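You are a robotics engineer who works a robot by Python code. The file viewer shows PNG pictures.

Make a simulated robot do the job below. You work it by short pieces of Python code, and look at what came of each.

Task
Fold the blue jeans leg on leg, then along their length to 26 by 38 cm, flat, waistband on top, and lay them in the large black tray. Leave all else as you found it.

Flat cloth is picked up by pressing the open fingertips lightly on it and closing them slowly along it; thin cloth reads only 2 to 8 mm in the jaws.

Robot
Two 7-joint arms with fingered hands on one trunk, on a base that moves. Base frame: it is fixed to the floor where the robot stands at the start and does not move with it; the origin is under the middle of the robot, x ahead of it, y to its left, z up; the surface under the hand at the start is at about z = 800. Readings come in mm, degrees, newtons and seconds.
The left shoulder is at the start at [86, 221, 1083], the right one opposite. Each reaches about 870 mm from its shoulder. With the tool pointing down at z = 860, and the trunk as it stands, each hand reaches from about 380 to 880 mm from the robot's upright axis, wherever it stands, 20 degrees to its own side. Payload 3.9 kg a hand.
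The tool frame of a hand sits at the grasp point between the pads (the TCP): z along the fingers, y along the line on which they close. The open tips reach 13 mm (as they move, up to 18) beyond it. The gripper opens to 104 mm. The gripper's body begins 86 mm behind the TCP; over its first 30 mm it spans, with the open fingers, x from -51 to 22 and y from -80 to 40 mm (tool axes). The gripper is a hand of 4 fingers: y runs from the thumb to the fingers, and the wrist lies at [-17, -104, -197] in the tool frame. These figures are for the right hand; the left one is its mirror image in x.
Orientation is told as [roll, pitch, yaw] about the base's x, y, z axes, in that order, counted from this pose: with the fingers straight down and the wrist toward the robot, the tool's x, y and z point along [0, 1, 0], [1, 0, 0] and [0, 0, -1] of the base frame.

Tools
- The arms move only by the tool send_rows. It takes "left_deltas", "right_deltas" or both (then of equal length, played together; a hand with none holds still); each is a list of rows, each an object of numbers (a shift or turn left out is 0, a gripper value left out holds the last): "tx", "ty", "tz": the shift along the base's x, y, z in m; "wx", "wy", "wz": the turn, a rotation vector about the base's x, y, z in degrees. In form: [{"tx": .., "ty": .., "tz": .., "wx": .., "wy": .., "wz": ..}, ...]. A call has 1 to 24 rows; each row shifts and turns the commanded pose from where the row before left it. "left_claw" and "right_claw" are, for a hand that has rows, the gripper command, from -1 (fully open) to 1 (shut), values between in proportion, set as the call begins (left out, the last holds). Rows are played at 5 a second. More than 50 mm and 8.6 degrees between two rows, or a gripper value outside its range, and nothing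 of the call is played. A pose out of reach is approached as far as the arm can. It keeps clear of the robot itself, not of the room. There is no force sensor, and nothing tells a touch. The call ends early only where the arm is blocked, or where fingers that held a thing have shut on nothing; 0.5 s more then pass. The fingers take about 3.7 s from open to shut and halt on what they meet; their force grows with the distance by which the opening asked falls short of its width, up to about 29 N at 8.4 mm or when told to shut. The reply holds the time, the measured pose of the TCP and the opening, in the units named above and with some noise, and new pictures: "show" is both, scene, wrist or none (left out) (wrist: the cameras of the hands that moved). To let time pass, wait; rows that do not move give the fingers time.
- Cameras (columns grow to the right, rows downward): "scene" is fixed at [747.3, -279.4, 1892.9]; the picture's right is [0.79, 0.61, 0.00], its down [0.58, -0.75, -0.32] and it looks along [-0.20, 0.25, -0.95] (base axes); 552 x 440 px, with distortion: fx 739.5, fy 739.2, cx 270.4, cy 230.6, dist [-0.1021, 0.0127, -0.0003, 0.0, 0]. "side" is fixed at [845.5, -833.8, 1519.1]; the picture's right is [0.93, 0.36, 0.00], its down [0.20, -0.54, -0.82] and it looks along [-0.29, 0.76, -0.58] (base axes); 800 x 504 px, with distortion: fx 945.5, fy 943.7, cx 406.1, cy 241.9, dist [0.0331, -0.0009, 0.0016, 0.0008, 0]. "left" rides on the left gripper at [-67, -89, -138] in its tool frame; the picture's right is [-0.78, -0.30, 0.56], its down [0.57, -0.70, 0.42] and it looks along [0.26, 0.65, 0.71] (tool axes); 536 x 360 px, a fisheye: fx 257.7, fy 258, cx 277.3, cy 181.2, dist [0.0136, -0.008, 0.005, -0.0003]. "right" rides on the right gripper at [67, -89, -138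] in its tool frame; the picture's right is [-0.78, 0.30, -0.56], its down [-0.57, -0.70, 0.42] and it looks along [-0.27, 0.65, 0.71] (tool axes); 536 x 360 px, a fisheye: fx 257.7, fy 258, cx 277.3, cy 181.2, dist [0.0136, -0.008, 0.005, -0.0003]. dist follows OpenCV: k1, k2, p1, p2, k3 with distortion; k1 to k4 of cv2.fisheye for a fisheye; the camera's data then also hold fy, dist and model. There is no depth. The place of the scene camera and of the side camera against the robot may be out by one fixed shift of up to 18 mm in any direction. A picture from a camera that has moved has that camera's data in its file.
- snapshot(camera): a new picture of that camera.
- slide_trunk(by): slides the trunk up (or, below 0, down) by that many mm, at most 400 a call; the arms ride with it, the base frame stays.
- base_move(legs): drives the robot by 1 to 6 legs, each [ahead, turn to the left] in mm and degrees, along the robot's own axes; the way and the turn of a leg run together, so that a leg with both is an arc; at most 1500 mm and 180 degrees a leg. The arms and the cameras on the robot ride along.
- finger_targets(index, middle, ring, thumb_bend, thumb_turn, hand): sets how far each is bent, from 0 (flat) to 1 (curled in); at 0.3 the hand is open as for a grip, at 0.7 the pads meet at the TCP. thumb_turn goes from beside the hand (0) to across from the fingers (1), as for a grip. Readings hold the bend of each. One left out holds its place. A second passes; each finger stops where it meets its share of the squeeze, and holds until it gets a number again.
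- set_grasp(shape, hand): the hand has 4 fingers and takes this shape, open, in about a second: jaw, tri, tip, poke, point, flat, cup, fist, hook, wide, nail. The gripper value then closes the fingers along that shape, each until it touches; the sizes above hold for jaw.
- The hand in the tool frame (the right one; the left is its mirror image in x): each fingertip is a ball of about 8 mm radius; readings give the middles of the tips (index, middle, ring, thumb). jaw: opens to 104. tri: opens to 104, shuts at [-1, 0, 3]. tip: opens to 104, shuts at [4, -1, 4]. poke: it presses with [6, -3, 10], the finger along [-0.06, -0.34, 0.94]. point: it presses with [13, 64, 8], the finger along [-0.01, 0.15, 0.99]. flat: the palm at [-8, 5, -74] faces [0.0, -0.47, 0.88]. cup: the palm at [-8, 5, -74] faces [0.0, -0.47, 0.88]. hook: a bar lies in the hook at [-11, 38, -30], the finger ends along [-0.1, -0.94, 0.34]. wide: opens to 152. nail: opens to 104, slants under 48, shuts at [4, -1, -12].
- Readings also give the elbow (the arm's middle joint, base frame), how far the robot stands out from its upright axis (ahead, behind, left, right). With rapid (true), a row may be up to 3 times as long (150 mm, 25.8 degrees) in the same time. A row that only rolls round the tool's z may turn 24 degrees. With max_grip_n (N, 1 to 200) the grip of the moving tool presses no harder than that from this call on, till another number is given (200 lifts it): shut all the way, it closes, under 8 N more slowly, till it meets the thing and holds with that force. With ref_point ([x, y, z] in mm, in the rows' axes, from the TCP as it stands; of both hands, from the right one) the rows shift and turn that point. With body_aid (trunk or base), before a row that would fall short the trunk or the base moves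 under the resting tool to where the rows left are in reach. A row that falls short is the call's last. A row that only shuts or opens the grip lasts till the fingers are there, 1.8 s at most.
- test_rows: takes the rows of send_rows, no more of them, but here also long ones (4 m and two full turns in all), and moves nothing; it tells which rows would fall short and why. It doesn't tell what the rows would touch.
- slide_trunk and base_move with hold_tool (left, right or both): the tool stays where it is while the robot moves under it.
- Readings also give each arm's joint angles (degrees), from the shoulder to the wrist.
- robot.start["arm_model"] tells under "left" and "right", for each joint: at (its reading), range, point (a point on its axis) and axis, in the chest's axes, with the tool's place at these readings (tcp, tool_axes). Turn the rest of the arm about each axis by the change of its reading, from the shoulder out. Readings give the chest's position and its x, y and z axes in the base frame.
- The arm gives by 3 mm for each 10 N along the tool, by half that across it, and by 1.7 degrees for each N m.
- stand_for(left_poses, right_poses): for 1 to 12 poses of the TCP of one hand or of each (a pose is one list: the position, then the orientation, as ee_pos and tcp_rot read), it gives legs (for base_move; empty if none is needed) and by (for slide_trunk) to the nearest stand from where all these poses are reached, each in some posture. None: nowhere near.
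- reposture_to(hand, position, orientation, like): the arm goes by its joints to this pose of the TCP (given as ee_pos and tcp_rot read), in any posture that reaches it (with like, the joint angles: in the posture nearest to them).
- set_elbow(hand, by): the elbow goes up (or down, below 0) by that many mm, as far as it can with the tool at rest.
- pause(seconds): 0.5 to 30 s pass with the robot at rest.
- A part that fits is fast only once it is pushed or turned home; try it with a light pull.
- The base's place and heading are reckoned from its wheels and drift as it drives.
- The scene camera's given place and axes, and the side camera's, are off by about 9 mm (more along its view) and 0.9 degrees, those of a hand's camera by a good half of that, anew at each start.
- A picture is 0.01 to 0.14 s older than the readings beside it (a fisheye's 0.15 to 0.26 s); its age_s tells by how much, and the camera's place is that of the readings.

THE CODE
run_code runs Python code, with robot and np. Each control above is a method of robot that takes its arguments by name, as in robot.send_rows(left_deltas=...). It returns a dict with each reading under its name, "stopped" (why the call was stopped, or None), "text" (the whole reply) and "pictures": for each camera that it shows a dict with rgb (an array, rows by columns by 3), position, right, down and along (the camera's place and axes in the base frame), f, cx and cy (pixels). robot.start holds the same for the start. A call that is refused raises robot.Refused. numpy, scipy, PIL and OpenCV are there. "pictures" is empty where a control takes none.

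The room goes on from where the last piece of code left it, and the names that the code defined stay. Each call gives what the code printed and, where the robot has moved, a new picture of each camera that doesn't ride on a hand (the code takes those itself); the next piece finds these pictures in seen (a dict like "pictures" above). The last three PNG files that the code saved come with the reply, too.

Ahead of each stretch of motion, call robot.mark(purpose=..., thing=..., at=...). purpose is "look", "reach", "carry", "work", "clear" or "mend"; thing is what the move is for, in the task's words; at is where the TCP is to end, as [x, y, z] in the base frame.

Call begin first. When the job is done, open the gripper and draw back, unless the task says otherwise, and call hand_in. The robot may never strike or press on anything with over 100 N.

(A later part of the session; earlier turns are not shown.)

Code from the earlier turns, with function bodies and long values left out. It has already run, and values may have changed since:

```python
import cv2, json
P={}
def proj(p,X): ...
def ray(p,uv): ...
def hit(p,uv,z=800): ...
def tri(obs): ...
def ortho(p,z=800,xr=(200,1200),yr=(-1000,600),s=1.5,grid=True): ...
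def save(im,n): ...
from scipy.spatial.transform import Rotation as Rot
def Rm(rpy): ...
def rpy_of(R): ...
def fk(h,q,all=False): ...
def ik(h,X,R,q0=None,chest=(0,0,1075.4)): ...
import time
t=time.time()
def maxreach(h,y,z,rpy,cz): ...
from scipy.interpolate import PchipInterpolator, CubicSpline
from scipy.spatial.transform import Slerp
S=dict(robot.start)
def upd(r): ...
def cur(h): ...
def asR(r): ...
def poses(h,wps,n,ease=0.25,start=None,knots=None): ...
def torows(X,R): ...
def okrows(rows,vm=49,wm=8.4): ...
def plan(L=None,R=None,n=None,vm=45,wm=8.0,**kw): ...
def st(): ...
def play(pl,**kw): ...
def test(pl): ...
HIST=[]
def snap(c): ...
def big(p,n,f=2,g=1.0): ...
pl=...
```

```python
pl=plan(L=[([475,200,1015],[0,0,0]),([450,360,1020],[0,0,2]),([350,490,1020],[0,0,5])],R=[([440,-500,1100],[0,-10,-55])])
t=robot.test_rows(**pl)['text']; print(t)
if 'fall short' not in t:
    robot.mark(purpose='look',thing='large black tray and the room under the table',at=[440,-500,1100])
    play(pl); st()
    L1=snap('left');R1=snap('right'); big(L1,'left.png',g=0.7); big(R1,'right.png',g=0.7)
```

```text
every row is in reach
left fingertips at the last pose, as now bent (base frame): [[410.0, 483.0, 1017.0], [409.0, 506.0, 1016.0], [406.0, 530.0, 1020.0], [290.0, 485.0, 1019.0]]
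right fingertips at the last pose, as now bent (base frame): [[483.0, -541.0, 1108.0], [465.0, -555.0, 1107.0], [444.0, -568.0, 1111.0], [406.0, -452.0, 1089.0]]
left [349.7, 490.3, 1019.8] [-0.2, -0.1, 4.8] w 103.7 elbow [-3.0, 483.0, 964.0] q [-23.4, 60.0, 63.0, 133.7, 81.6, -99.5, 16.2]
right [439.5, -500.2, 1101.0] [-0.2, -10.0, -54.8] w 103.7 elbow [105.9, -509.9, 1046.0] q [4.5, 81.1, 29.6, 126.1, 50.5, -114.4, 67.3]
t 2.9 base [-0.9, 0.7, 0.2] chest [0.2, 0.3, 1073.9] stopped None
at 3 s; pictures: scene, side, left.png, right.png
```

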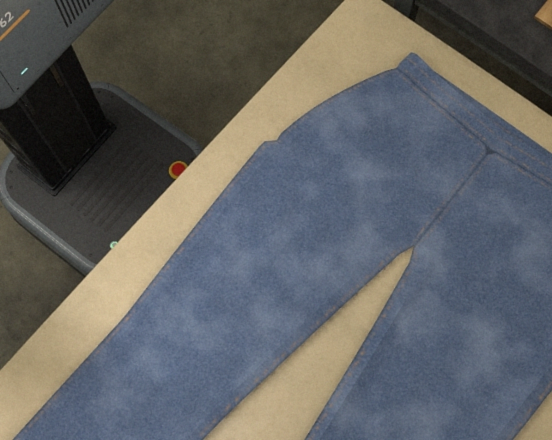

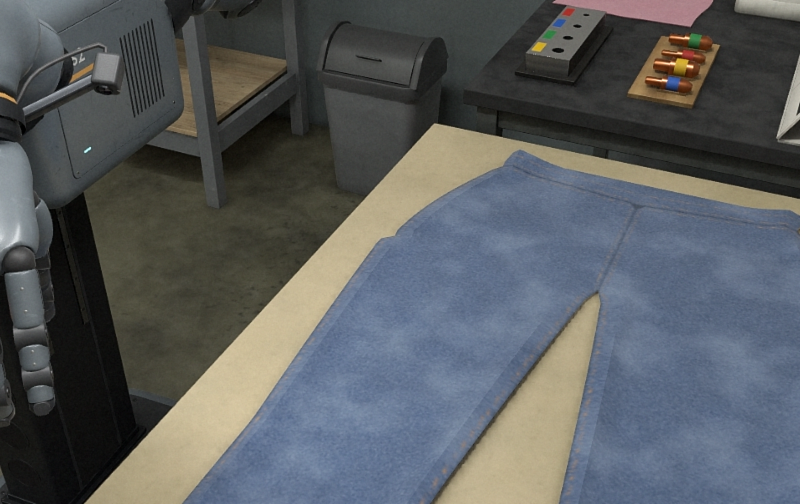

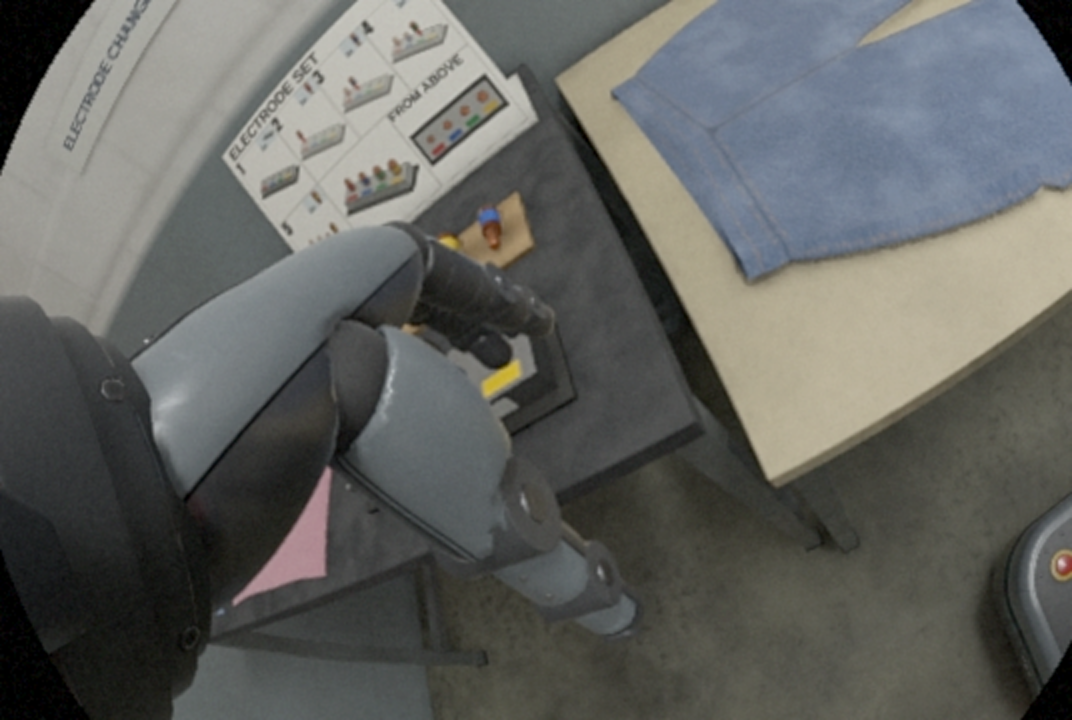

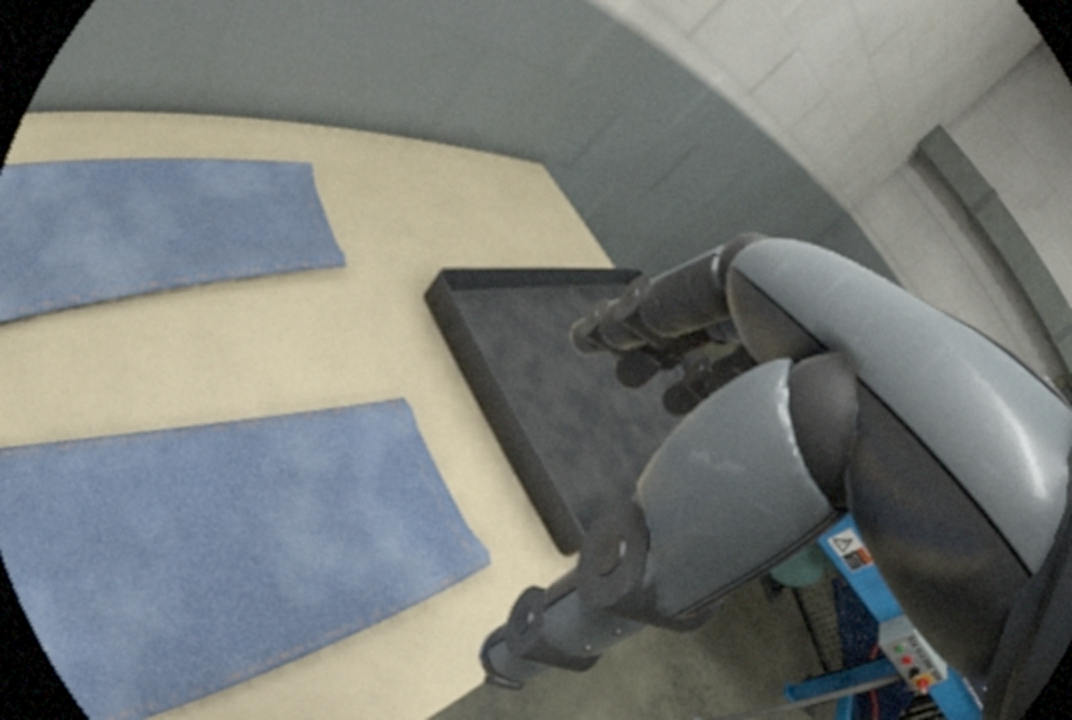

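```python
SC1=seen['scene'];SD1=seen['side']
save(np.vstack([ortho(L1,yr=(-400,1000),s=1.6),ortho(R1,yr=(-1500,-100),s=1.6)]),'o1.png')
save(ortho(L1,z=0,xr=(-200,900),yr=(-400,1200),s=1.6),'o2.png')
for n,uv in dict(hem_far_out=(156,81.5),hem_far_in=(172,132.5),hem_near_in=(202.5,199),hem_near_out=(245,280.5),tab_far_r=(271.5,82.5),tray_bl_far=(212,148),tray_bl_near=(284,277)).items(): print(n,hit(R1,uv,803).round())
for z in (830,840,850): print(z,hit(R1,(221,135),z).round(),hit(R1,(320,135),z).round())
for n,uv in dict(w_far=(306,47),w_near=(375,140),w_mid=(356,65),crotch=(429,23),tab_nl=(388,240),tab_fl=(278,38.5),notch=(520,92)).items(): print(n,hit(L1,uv,803).round())
```

```text
hem_far_out [ 965. -696.  803.]
hem_far_in [ 776. -677.  803.]
hem_near_in [ 595. -672.  803.]
hem_near_out [ 409. -665.  803.]
tab_far_r [ 1040. -1266.   803.]
tray_bl_far [ 719. -767.  803.]
tray_bl_near [ 370. -758.  803.]
830 [ 737. -790.  830.] [  716. -1284.   830.]
840 [ 729. -779.  840.] [  709. -1261.   840.]
850 [ 721. -769.  850.] [  702. -1237.   850.]
w_far [942. 368. 803.]
w_near [537. 379. 803.]
w_mid [740. 309. 803.]
crotch [733.  97. 803.]
tab_nl [376. 439. 803.]
tab_fl [1113.  417.  803.]
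notch [457. 112. 803.]
at 3 s; pictures: o1.png, o2.png
```

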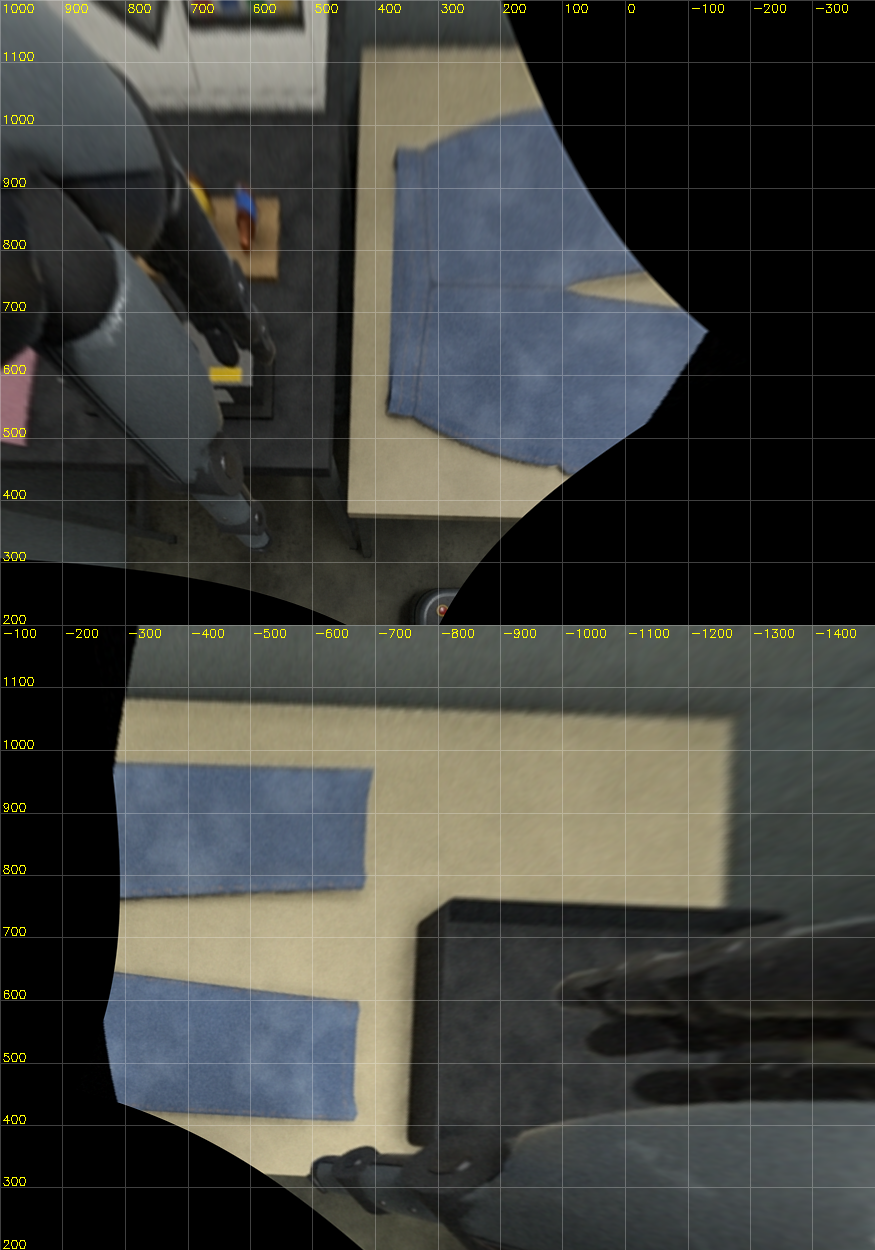

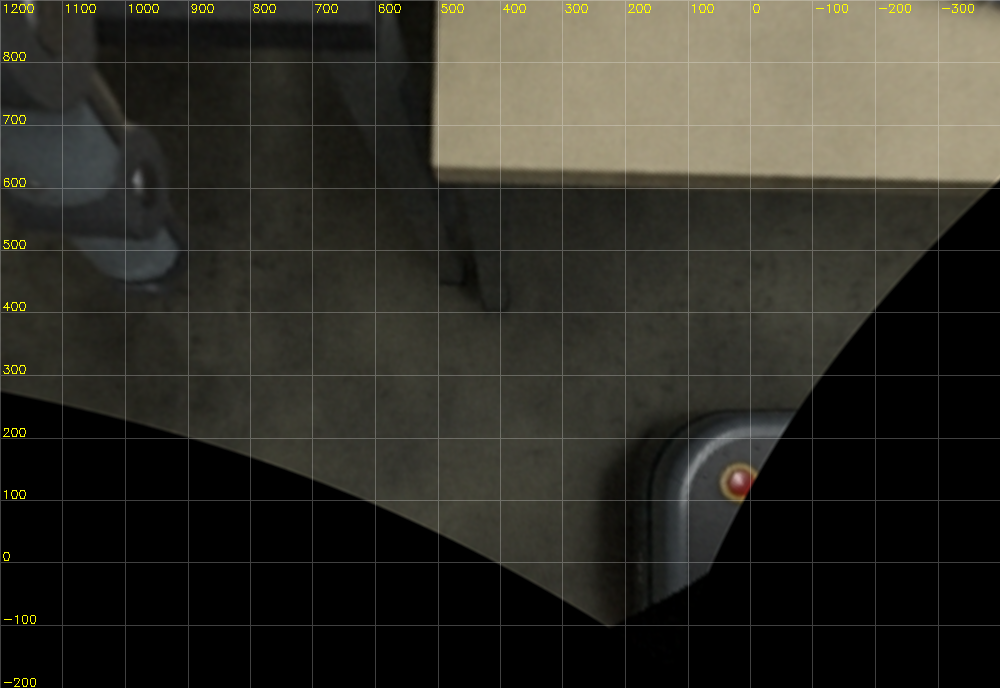

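```python
robot.mark(purpose='reach',thing='blue jeans',at=[647,-683,1100])
a=np.degrees(np.arctan2(-160,235))
r=upd(robot.base_move(legs=[[0,a-0.2],[284,0],[0,-3-a]])); st()
L2=snap('left');R2=snap('right'); big(L2,'left.png',g=0.8); big(R2,'right.png',g=0.8)
save(np.vstack([ortho(L2,z=805,yr=(-900,700),s=1.6),ortho(R2,z=805,yr=(-1500,100),s=1.6)]),'o1.png')
```

```text
left [617.0, 302.1, 1019.6] [-0.2, 0.0, 1.0] w 103.7 elbow [265.0, 318.9, 964.1] q [-23.3, 60.1, 62.9, 133.7, 81.5, -99.6, 16.2]
right [639.2, -691.5, 1100.6] [0.3, -10.0, -58.7] w 103.7 elbow [305.9, -679.0, 1044.0] q [4.6, 80.7, 29.6, 126.2, 50.4, -114.4, 67.4]
t 8.3 base [232.2, -162.1, -4.0] chest [234.6, -163.0, 1073.7] stopped None
at 8 s; pictures: scene, side, left.png, right.png, o1.png
```

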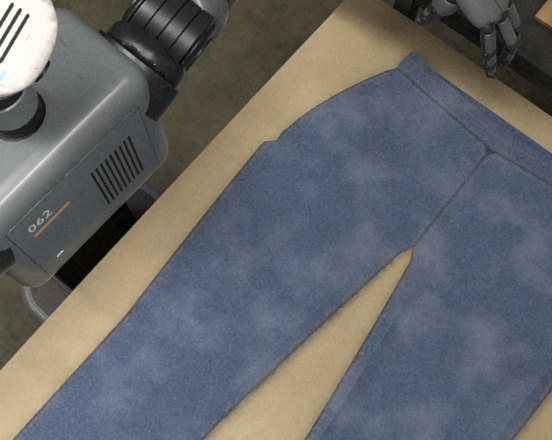

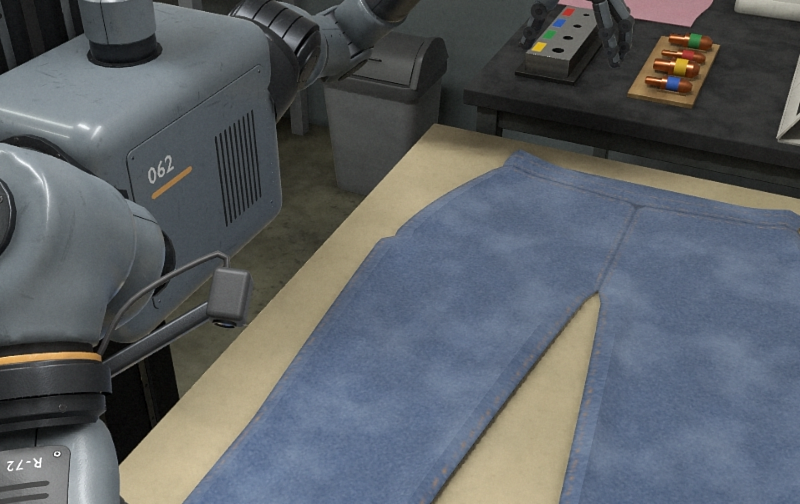

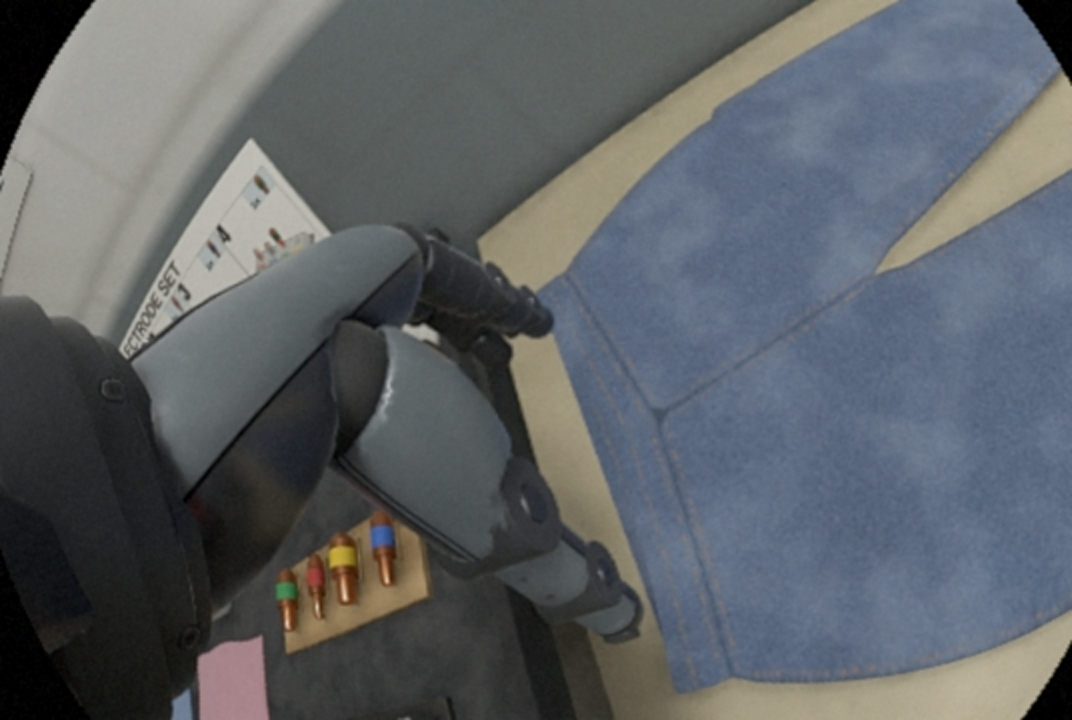

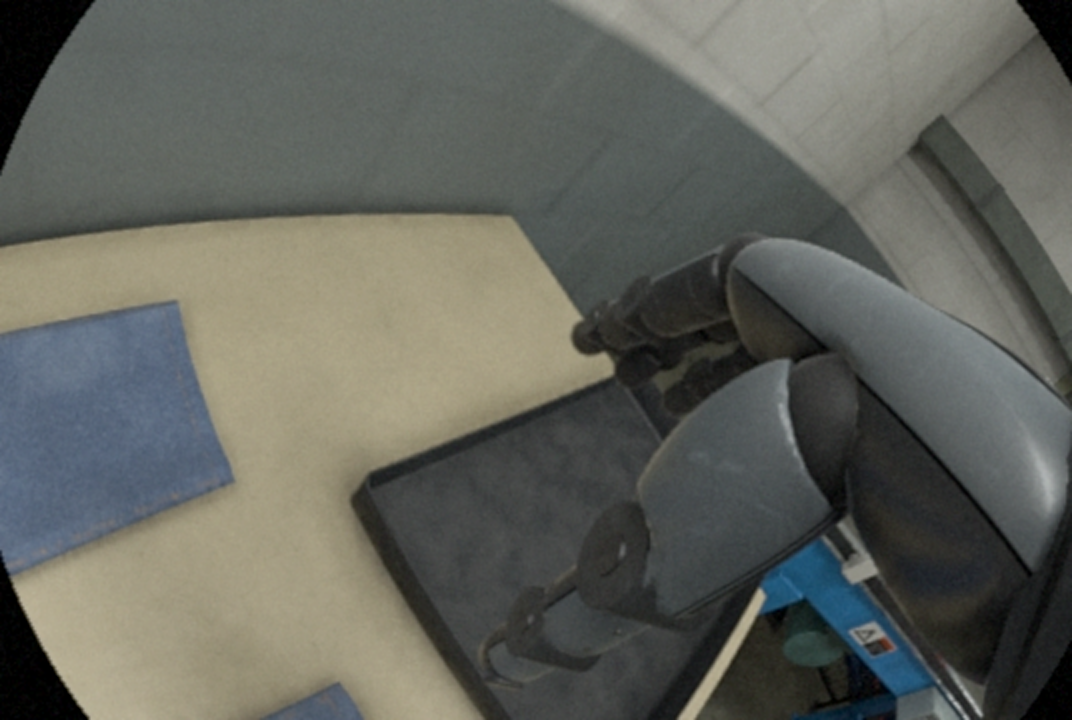

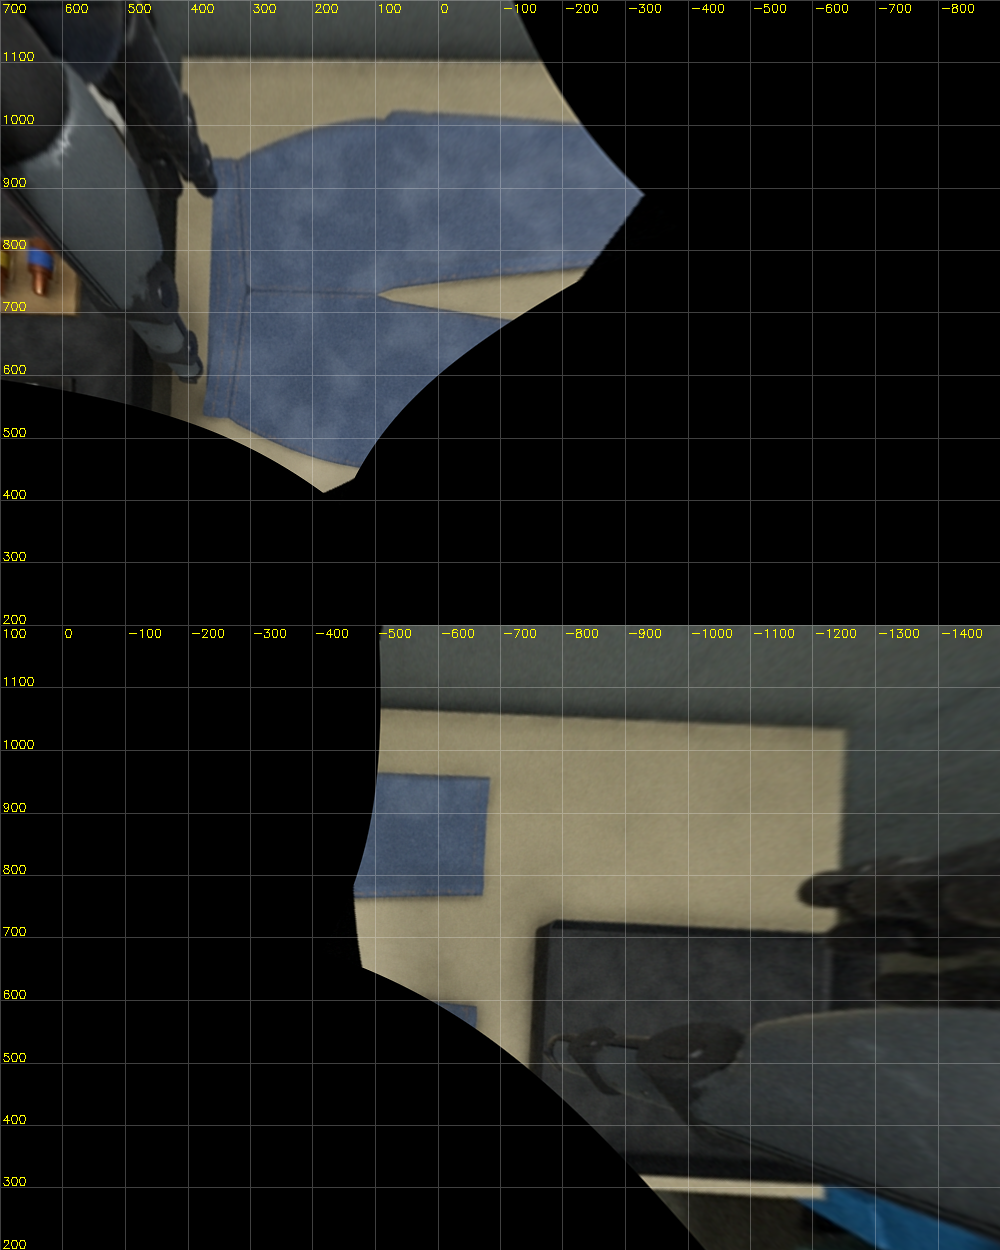

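```python
np.set_printoptions(precision=1,suppress=True)
for n,a,b in [('w_mid',(356,65),(330,208)),('crotch',(429,23),(437,137)),('w_near',(375,140),(339,346)),('tab_fl',(278,38.5),(239,120)),('wb_far',(318,39),(283,136))]:
    print(n,tri([(L1,a),(L2,b)]),hit(L2,b,805))
for n,a,b in [('hem_fo',(156,81.5),(88.5,150.5)),('hem_fi',(172,132.5),(116.5,241)),('hem_ni',(202.5,199),(169.5,341.5)),('tab_fr',(271.5,82.5),(256,108)),('tray_bl',(212,148),(175.5,250)),('tray_top',(221,135),(185,236))]:
    print(n,tri([(R1,a),(R2,b)]),hit(R2,b,805))
pl=plan(L=[([900,275,930],[0,0,12]),([968,258,850],[0,0,15]),([968,258,812],[0,0,15])],R=[([880,-640,960],[0,0,-15]),([938,-625,850],[0,0,-3]),([938,-625,812],[0,0,-3])]); test(pl)
```

```text
w_mid (array([739.5, 306.3, 800.4]), [3.4091229669805085, 3.409122966980738]) [734.3 302.6 805. ]
crotch (array([728.8,  98.6, 805.4]), [1.2236762470085067, 1.2236762470086022]) [728.4  97.5 805. ]
w_near (array([537.7, 377.6, 800. ]), [1.596832259257829, 1.5968322592579063]) [536.8 374.2 805. ]
tab_fl (array([1129.9,  415.4,  792.7]), [3.433861555075968, 3.433861555076245]) [1104.2  406.3  805. ]
wb_far (array([955.9, 323.1, 794.3]), [1.5370786380798993, 1.5370786380799502]) [941.5 319.3 805. ]
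hem_fo (array([ 937.8, -678.2,  825.1]), [1.3514662439826866, 1.351466243982646]) [ 954.3 -683.3  805. ]
hem_fi (array([ 763.6, -666. ,  817.9]), [0.48802044816526197, 0.48802044816518125]) [ 767.3 -669.7  805. ]
hem_ni (array([ 589.4, -659.1,  819. ]), [1.1147244114527575, 1.1147244114529868]) [ 588.5 -661.6  805. ]
tab_fr (array([ 1017.7, -1232.7,   818.3]), [0.5256704092278756, 0.5256704092275352]) [ 1030.3 -1254.1   805. ]
tray_bl (array([ 710.6, -754.8,  815.5]), [0.5141875099087834, 0.5141875099090408]) [ 712.8 -759.4  805. ]
tray_top (array([ 717.7, -763.8,  854.3]), [0.16514416092895828, 0.1651441609288583]) [ 728.5 -790.8  805. ]
14 rows: every row is in reach
left fingertips at the last pose, as now bent (base frame): [[1028.0, 261.0, 809.0], [1023.0, 284.0, 808.0], [1017.0, 307.0, 812.0], [910.0, 242.0, 811.0]]
right fingertips at the last pose, as now bent (base frame): [[998.0, -616.0, 809.0], [997.0, -639.0, 808.0], [996.0, -663.0, 812.0], [878.0, -622.0, 811.0]]
at 8 s; pictures: scene, side
```

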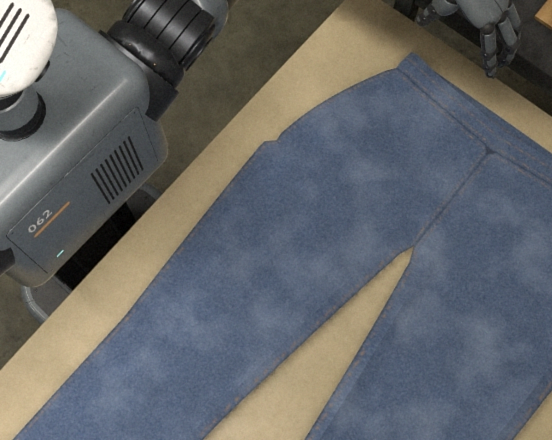

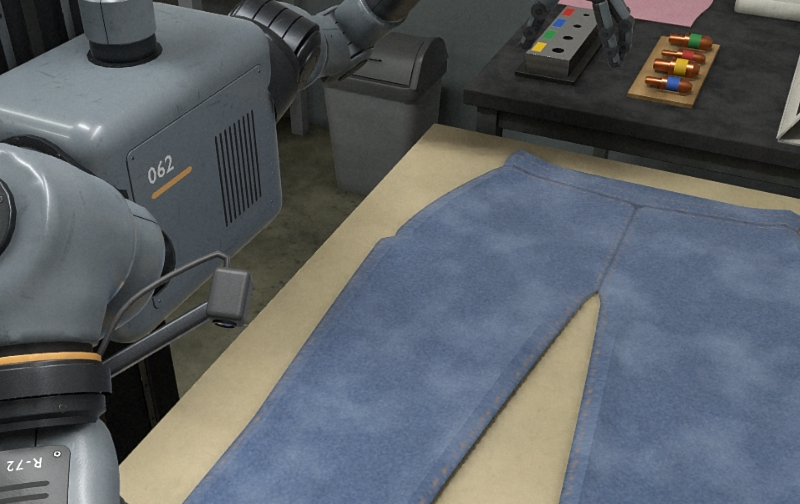

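```python
def claw(w): return float(np.clip(1-2*w/104,-1,1))
pl=plan(L=[([860,268,930],[0,0,12]),([949,248,862],[0,0,18])],R=[([850,-640,960],[0,0,-18]),([927,-622,862],[0,0,-3])])
robot.mark(purpose='reach',thing='far leg of the blue jeans',at=[927,-622,862])
play(pl,left_claw=claw(62),right_claw=claw(62)); st()
print(S['left_fingertips'],S['right_fingertips'],S['left_bend'])
def tips(h):
    p,R=cur(h); return np.array(S[h+'_fingertips'])@R.T+p
def anno(p,h,f=2,g=0.8,pts=None):
    im=big(p,None,f,g).copy()
    for X in tips(h):
        u=(proj(p,X)+.5)*f; cv2.circle(im,tuple(int(v) for v in u),3,(255,0,0),-1)
        u=(proj(p,[X[0],X[1],802])+.5)*f; cv2.circle(im,tuple(int(v) for v in u),4,(0,255,0),1)
    return im
L3=snap('left');R3=snap('right'); save(anno(L3,'left'),'left.png'); save(anno(R3,'right'),'right.png')
save(np.hstack([ortho(L3,z=803,xr=(800,1150),yr=(50,450),s=0.7),ortho(R3,z=803,xr=(800,1150),yr=(-800,-400),s=0.7)]),'o1.png')
```

```text
left [948.3, 247.7, 861.8] [0.1, 0.3, 18.1] w 64.4 elbow [500.0, 278.8, 1005.9] q [40.4, 65.5, -31.8, 83.4, 49.2, -68.2, 43.5]
right [927.2, -621.8, 861.8] [0.2, 0.3, -3.1] w 63.6 elbow [474.0, -615.0, 1010.0] q [48.5, 59.6, -34.4, 73.8, 61.4, -62.7, 16.5]
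t 11.0 base [232.2, -162.1, -4.0] chest [234.7, -163.3, 1073.5] stopped None
[[-10.5, 39.7, 4.0], [11.0, 39.3, 4.7], [33.2, 39.2, -0.4], [0.4, -39.6, 3.1]] [[9.8, 38.2, 4.3], [-10.5, 38.8, 4.1], [-33.2, 38.6, 0.0], [-0.2, -39.1, 2.5]] [0.46, 0.46, 0.46, 0.44, 0.99]
at 11 s; pictures: scene, side, left.png, right.png, o1.png
```

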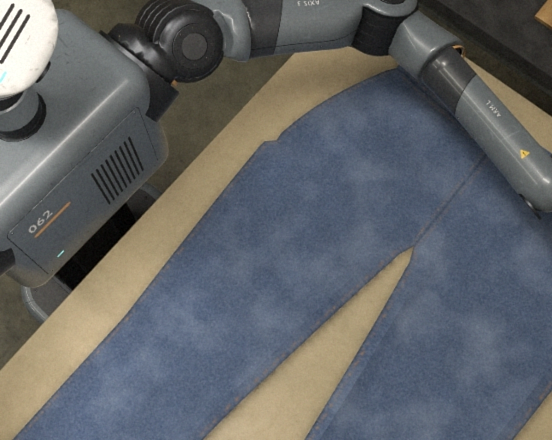

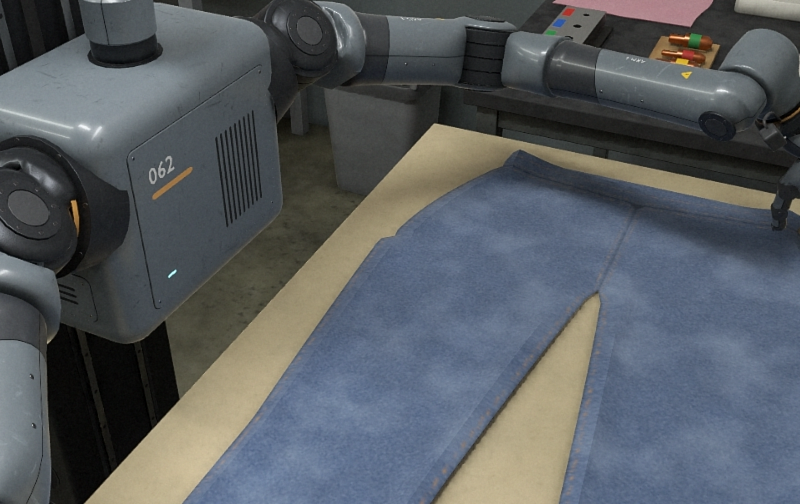

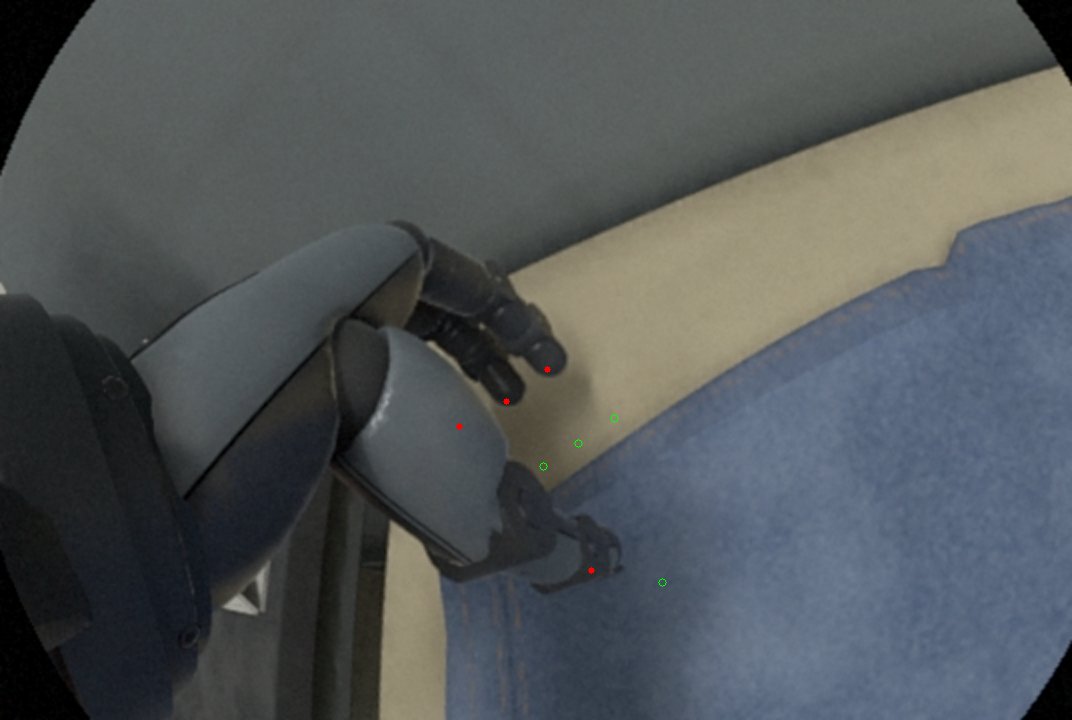

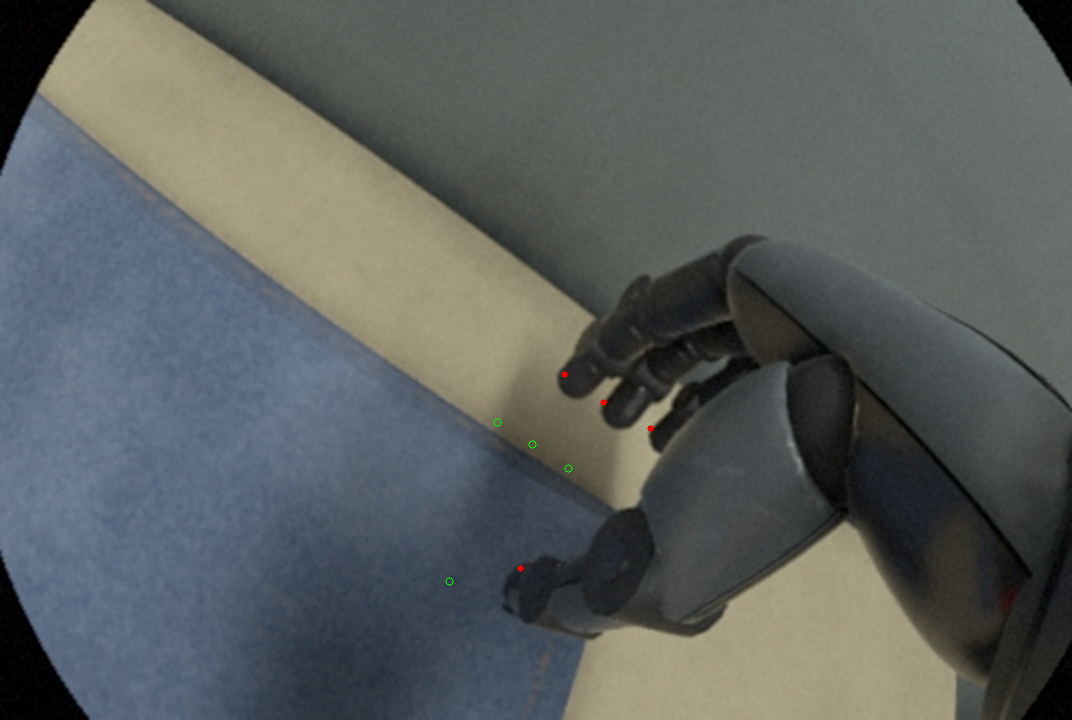

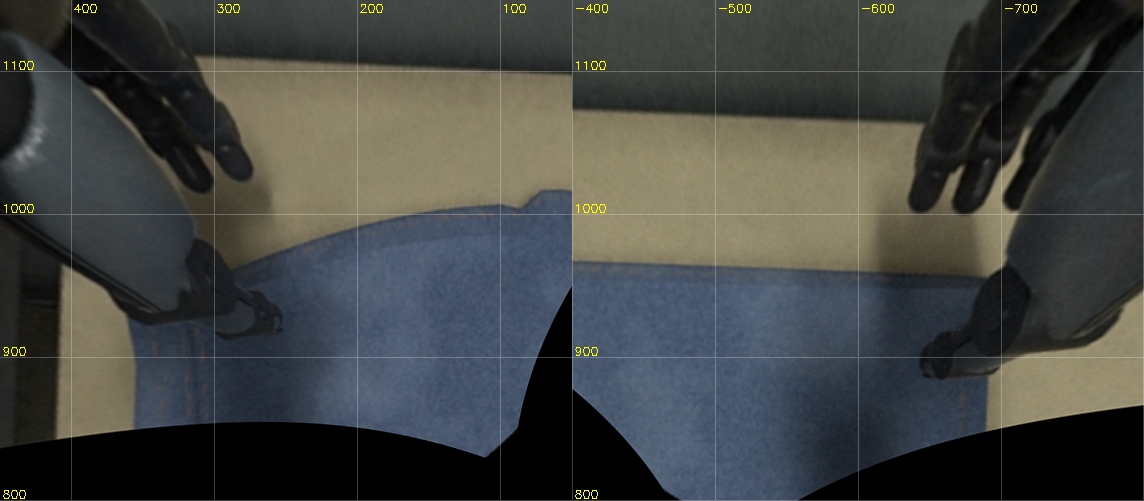

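```python
robot.mark(purpose='reach',thing='far leg of the blue jeans',at=[932,-622,813])
pl=plan(L=[([945,247,819],[0,0,18])],R=[([932,-622,819],[0,0,-3])],n=4)
play(pl); st(); print(S['left_fingertips'],S['right_fingertips'],S['left_bend'],S['right_bend'])
L4=snap('left');R4=snap('right'); save(anno(L4,'left'),'left.png'); save(anno(R4,'right'),'right.png')
def bestz(a,b,xr,yr,zs=np.arange(785,825,1.)):
    out=[]
    for z in zs:
        A=ortho(a,z,xr,yr,1,False).astype(np.float32).mean(2);B=ortho(b,z,xr,yr,1,False).astype(np.float32).mean(2)
        A=cv2.GaussianBlur(A,(0,0),1)-cv2.GaussianBlur(A,(0,0),6);B=cv2.GaussianBlur(B,(0,0),1)-cv2.GaussianBlur(B,(0,0),6)
        out.append(np.corrcoef(A.ravel(),B.ravel())[0,1])
    i=int(np.argmax(out)); return zs[i],round(out[i],2)
print(bestz(L3,L4,(960,1040),(40,160)),bestz(L3,L4,(1070,1130),(50,250)),bestz(R3,R4,(930,990),(-520,-400)),bestz(R3,R4,(1040,1100),(-600,-400)))
```

```text
left [945.5, 247.7, 819.1] [-0.2, -0.4, 18.1] w 64.4 elbow [491.8, 278.1, 989.0] q [36.3, 63.8, -32.5, 83.1, 45.8, -63.3, 45.4]
right [931.6, -621.8, 819.1] [-0.3, -0.1, -3.1] w 63.6 elbow [476.1, -607.0, 993.1] q [46.4, 56.7, -35.7, 70.9, 58.8, -58.1, 16.1]
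t 12.4 base [232.2, -162.1, -4.0] chest [234.5, -163.2, 1073.5] stopped None
[[-10.5, 39.7, 4.0], [11.0, 39.3, 4.7], [33.2, 39.2, -0.4], [0.4, -39.6, 3.1]] [[9.8, 38.2, 4.3], [-10.5, 38.8, 4.1], [-33.2, 38.6, 0.0], [-0.2, -39.1, 2.5]] [0.46, 0.46, 0.46, 0.44, 0.99] [0.46, 0.46, 0.46, 0.45, 0.99]
(np.float64(796.0), np.float64(0.72)) (np.float64(795.0), np.float64(0.98)) (np.float64(817.0), np.float64(0.95)) (np.float64(809.0), np.float64(0.97))
at 12 s; pictures: scene, side, left.png, right.png
```

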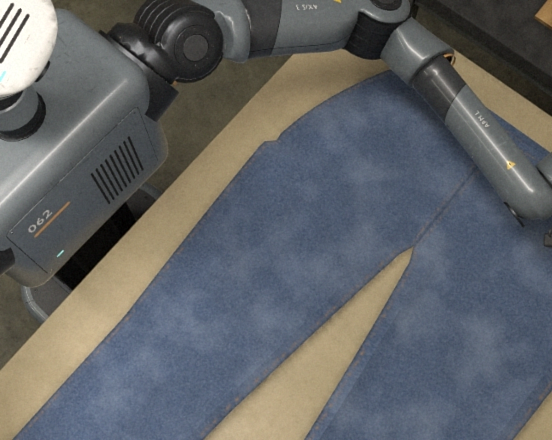

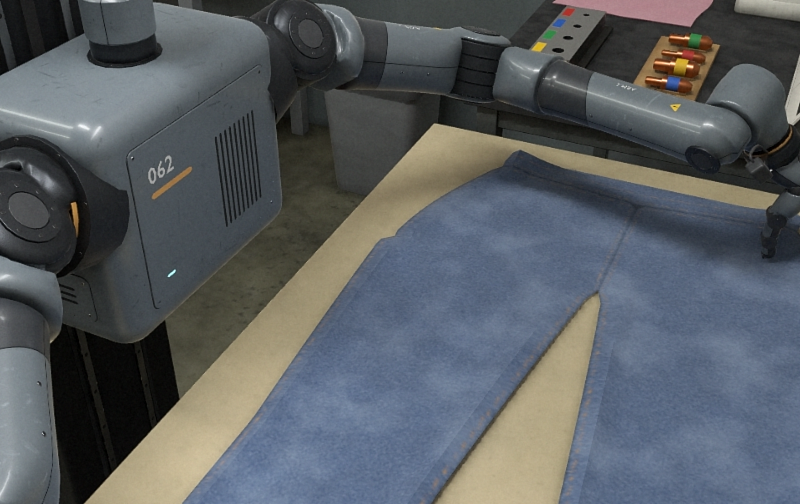

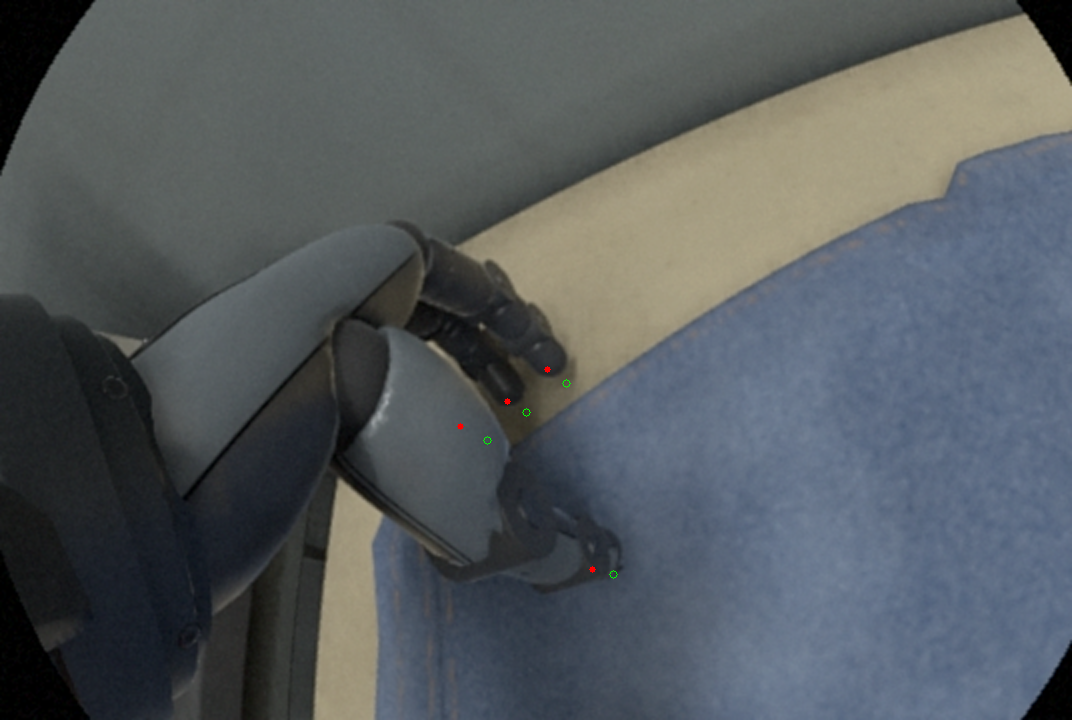

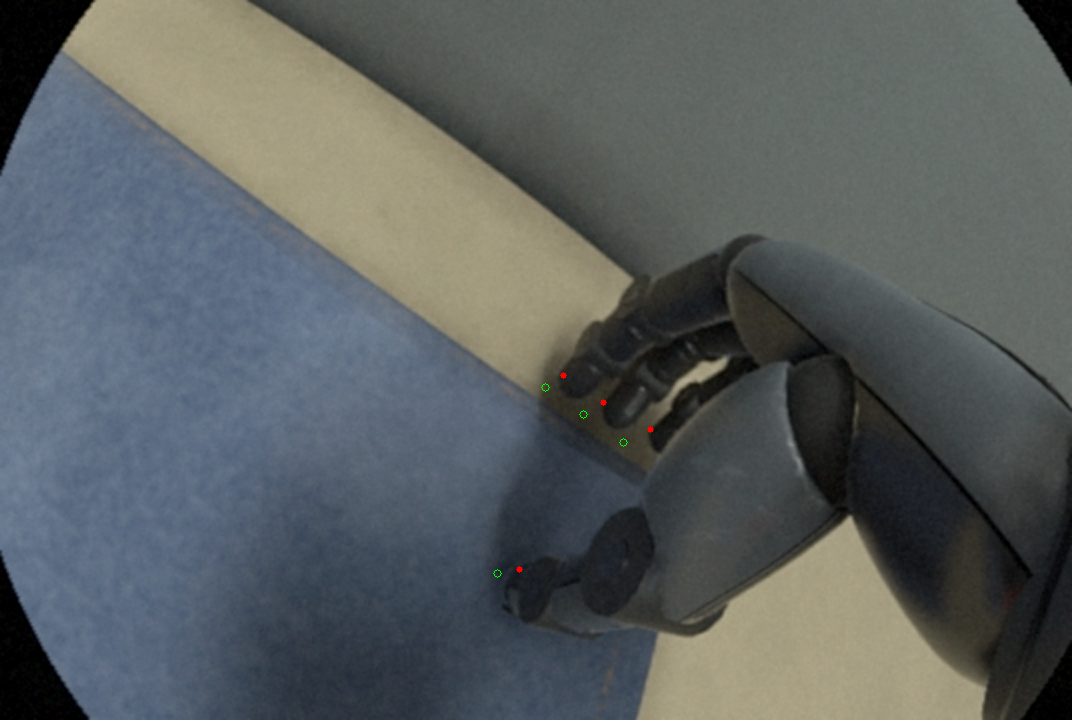

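```python
def step(d,**kw):
    pl={}
    for h,v in d.items():
        pl[h+'_deltas']=[dict(tx=v[0]/1000,ty=v[1]/1000,tz=v[2]/1000)]
    return upd(robot.send_rows(**pl,**kw))
def show(hs=('left','right')):
    for h in hs: print(h,S[h+'_ee_pos'],S[h+'_tcp_rot'],S[h+'_gripper_width'],S[h+'_fingertips'])
zc={'left':819.0,'right':819.0}
for dz in (4,3):
    step({'left':[0,0,-dz],'right':[0,0,-dz]})
    for h in zc: zc[h]-=dz
    print(zc); show()
L5=snap('left');R5=snap('right'); save(anno(L5,'left'),'left.png'); save(anno(R5,'right'),'right.png')
```

```text
{'left': 815.0, 'right': 815.0}
left [945.8, 247.9, 814.8] [-0.2, -0.4, 18.1] 64.4 [[-10.5, 39.7, 4.0], [11.0, 39.3, 4.7], [33.2, 39.2, -0.4], [0.4, -39.6, 3.1]]
right [932.1, -622.4, 815.0] [-0.3, -0.1, -3.1] 63.6 [[9.8, 38.2, 4.3], [-10.5, 38.8, 4.1], [-33.2, 38.6, 0.0], [-0.2, -39.1, 2.5]]
{'left': 812.0, 'right': 812.0}
left [945.6, 248.0, 812.7] [-0.2, -0.5, 18.1] 64.4 [[-10.5, 39.7, 4.0], [11.0, 39.3, 4.7], [33.2, 39.2, -0.4], [0.4, -39.6, 3.1]]
right [931.9, -622.3, 813.7] [-0.3, 0.0, -3.1] 61.6 [[9.8, 38.2, 4.3], [-10.5, 38.8, 4.1], [-33.2, 38.6, 0.0], [0.0, -39.6, 3.7]]
at 14 s; pictures: scene, side, left.png, right.png
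```

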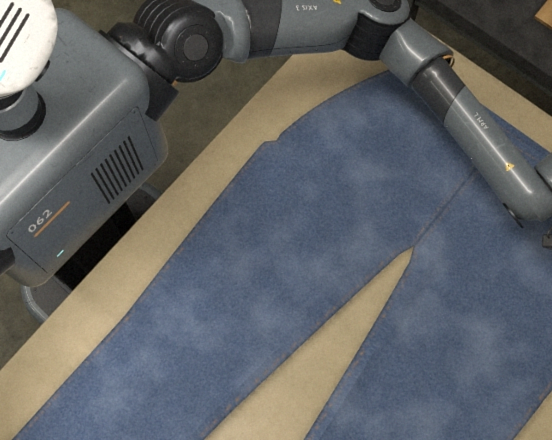

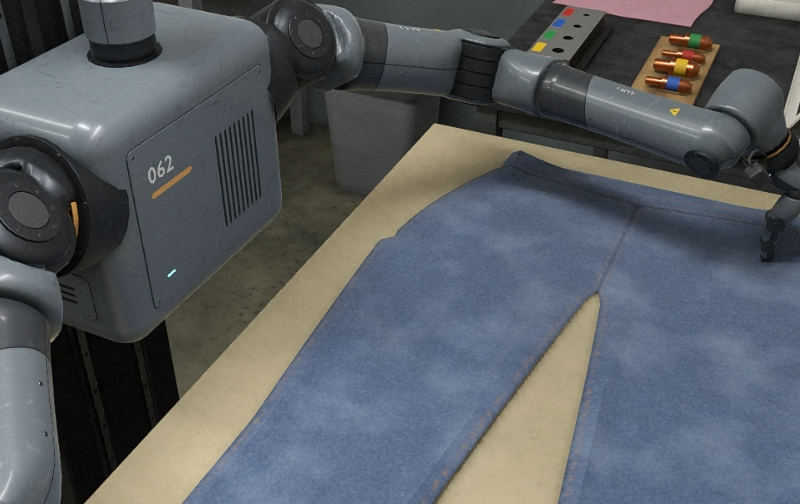

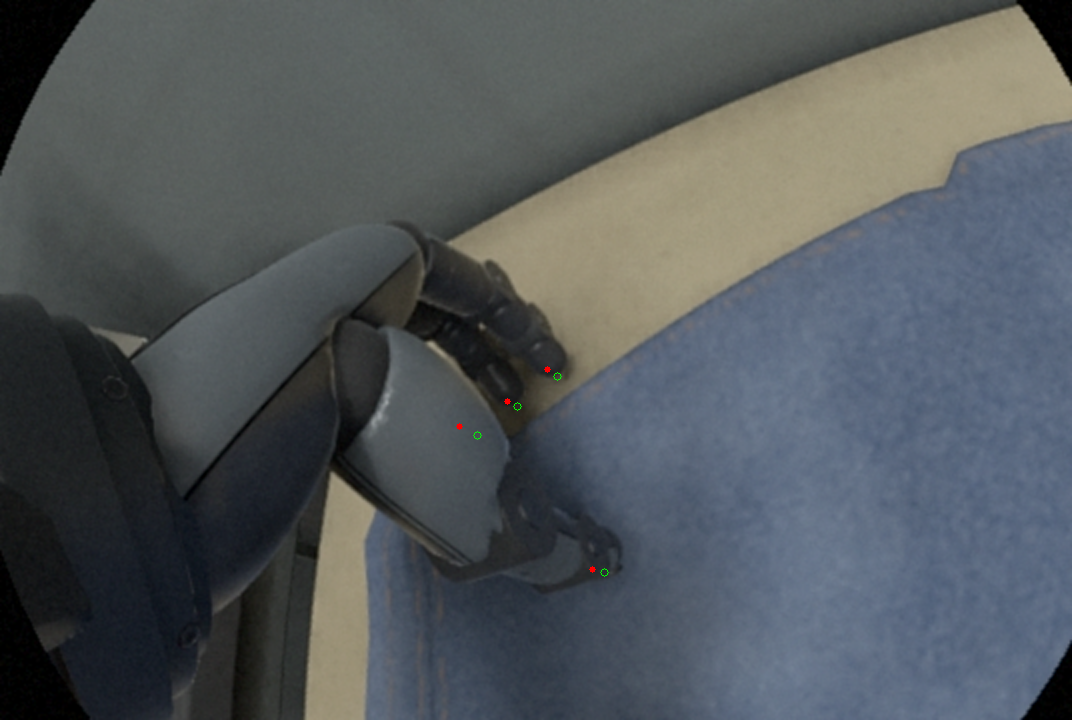

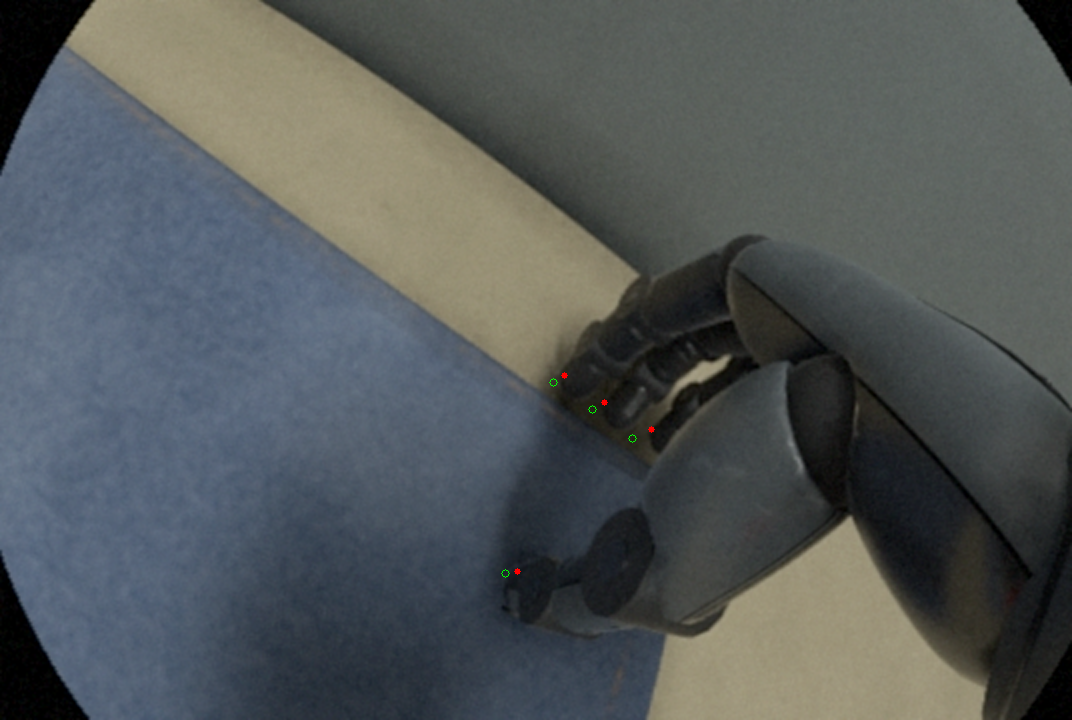

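```python
robot.mark(purpose='reach',thing='far leg of the blue jeans',at=[932,-622,813])
r=upd(robot.send_rows(left_deltas=[dict(tz=-0.0007)]+[dict(tx=0)]*12,right_deltas=[dict(tx=0)]*13,left_claw=1,right_claw=1)); show(); print(r['stopped'])
L6=snap('left');R6=snap('right'); big(L6,'left.png',g=0.8); big(R6,'right.png',g=0.8)
```

```text
left [945.5, 247.6, 812.1] [-0.2, -0.5, 18.0] 0.0 [[-7.0, 2.5, 3.8], [10.9, -0.6, 3.6], [29.0, 1.0, -0.4], [1.2, -3.0, 2.1]]
right [931.8, -621.3, 813.8] [-0.2, 0.0, -3.1] 0.0 [[7.0, 2.1, 4.2], [-10.3, 1.7, 2.9], [-29.3, 0.5, 1.1], [1.4, -14.8, 3.1]]
None
at 19 s; pictures: scene, side, left.png, right.png
```

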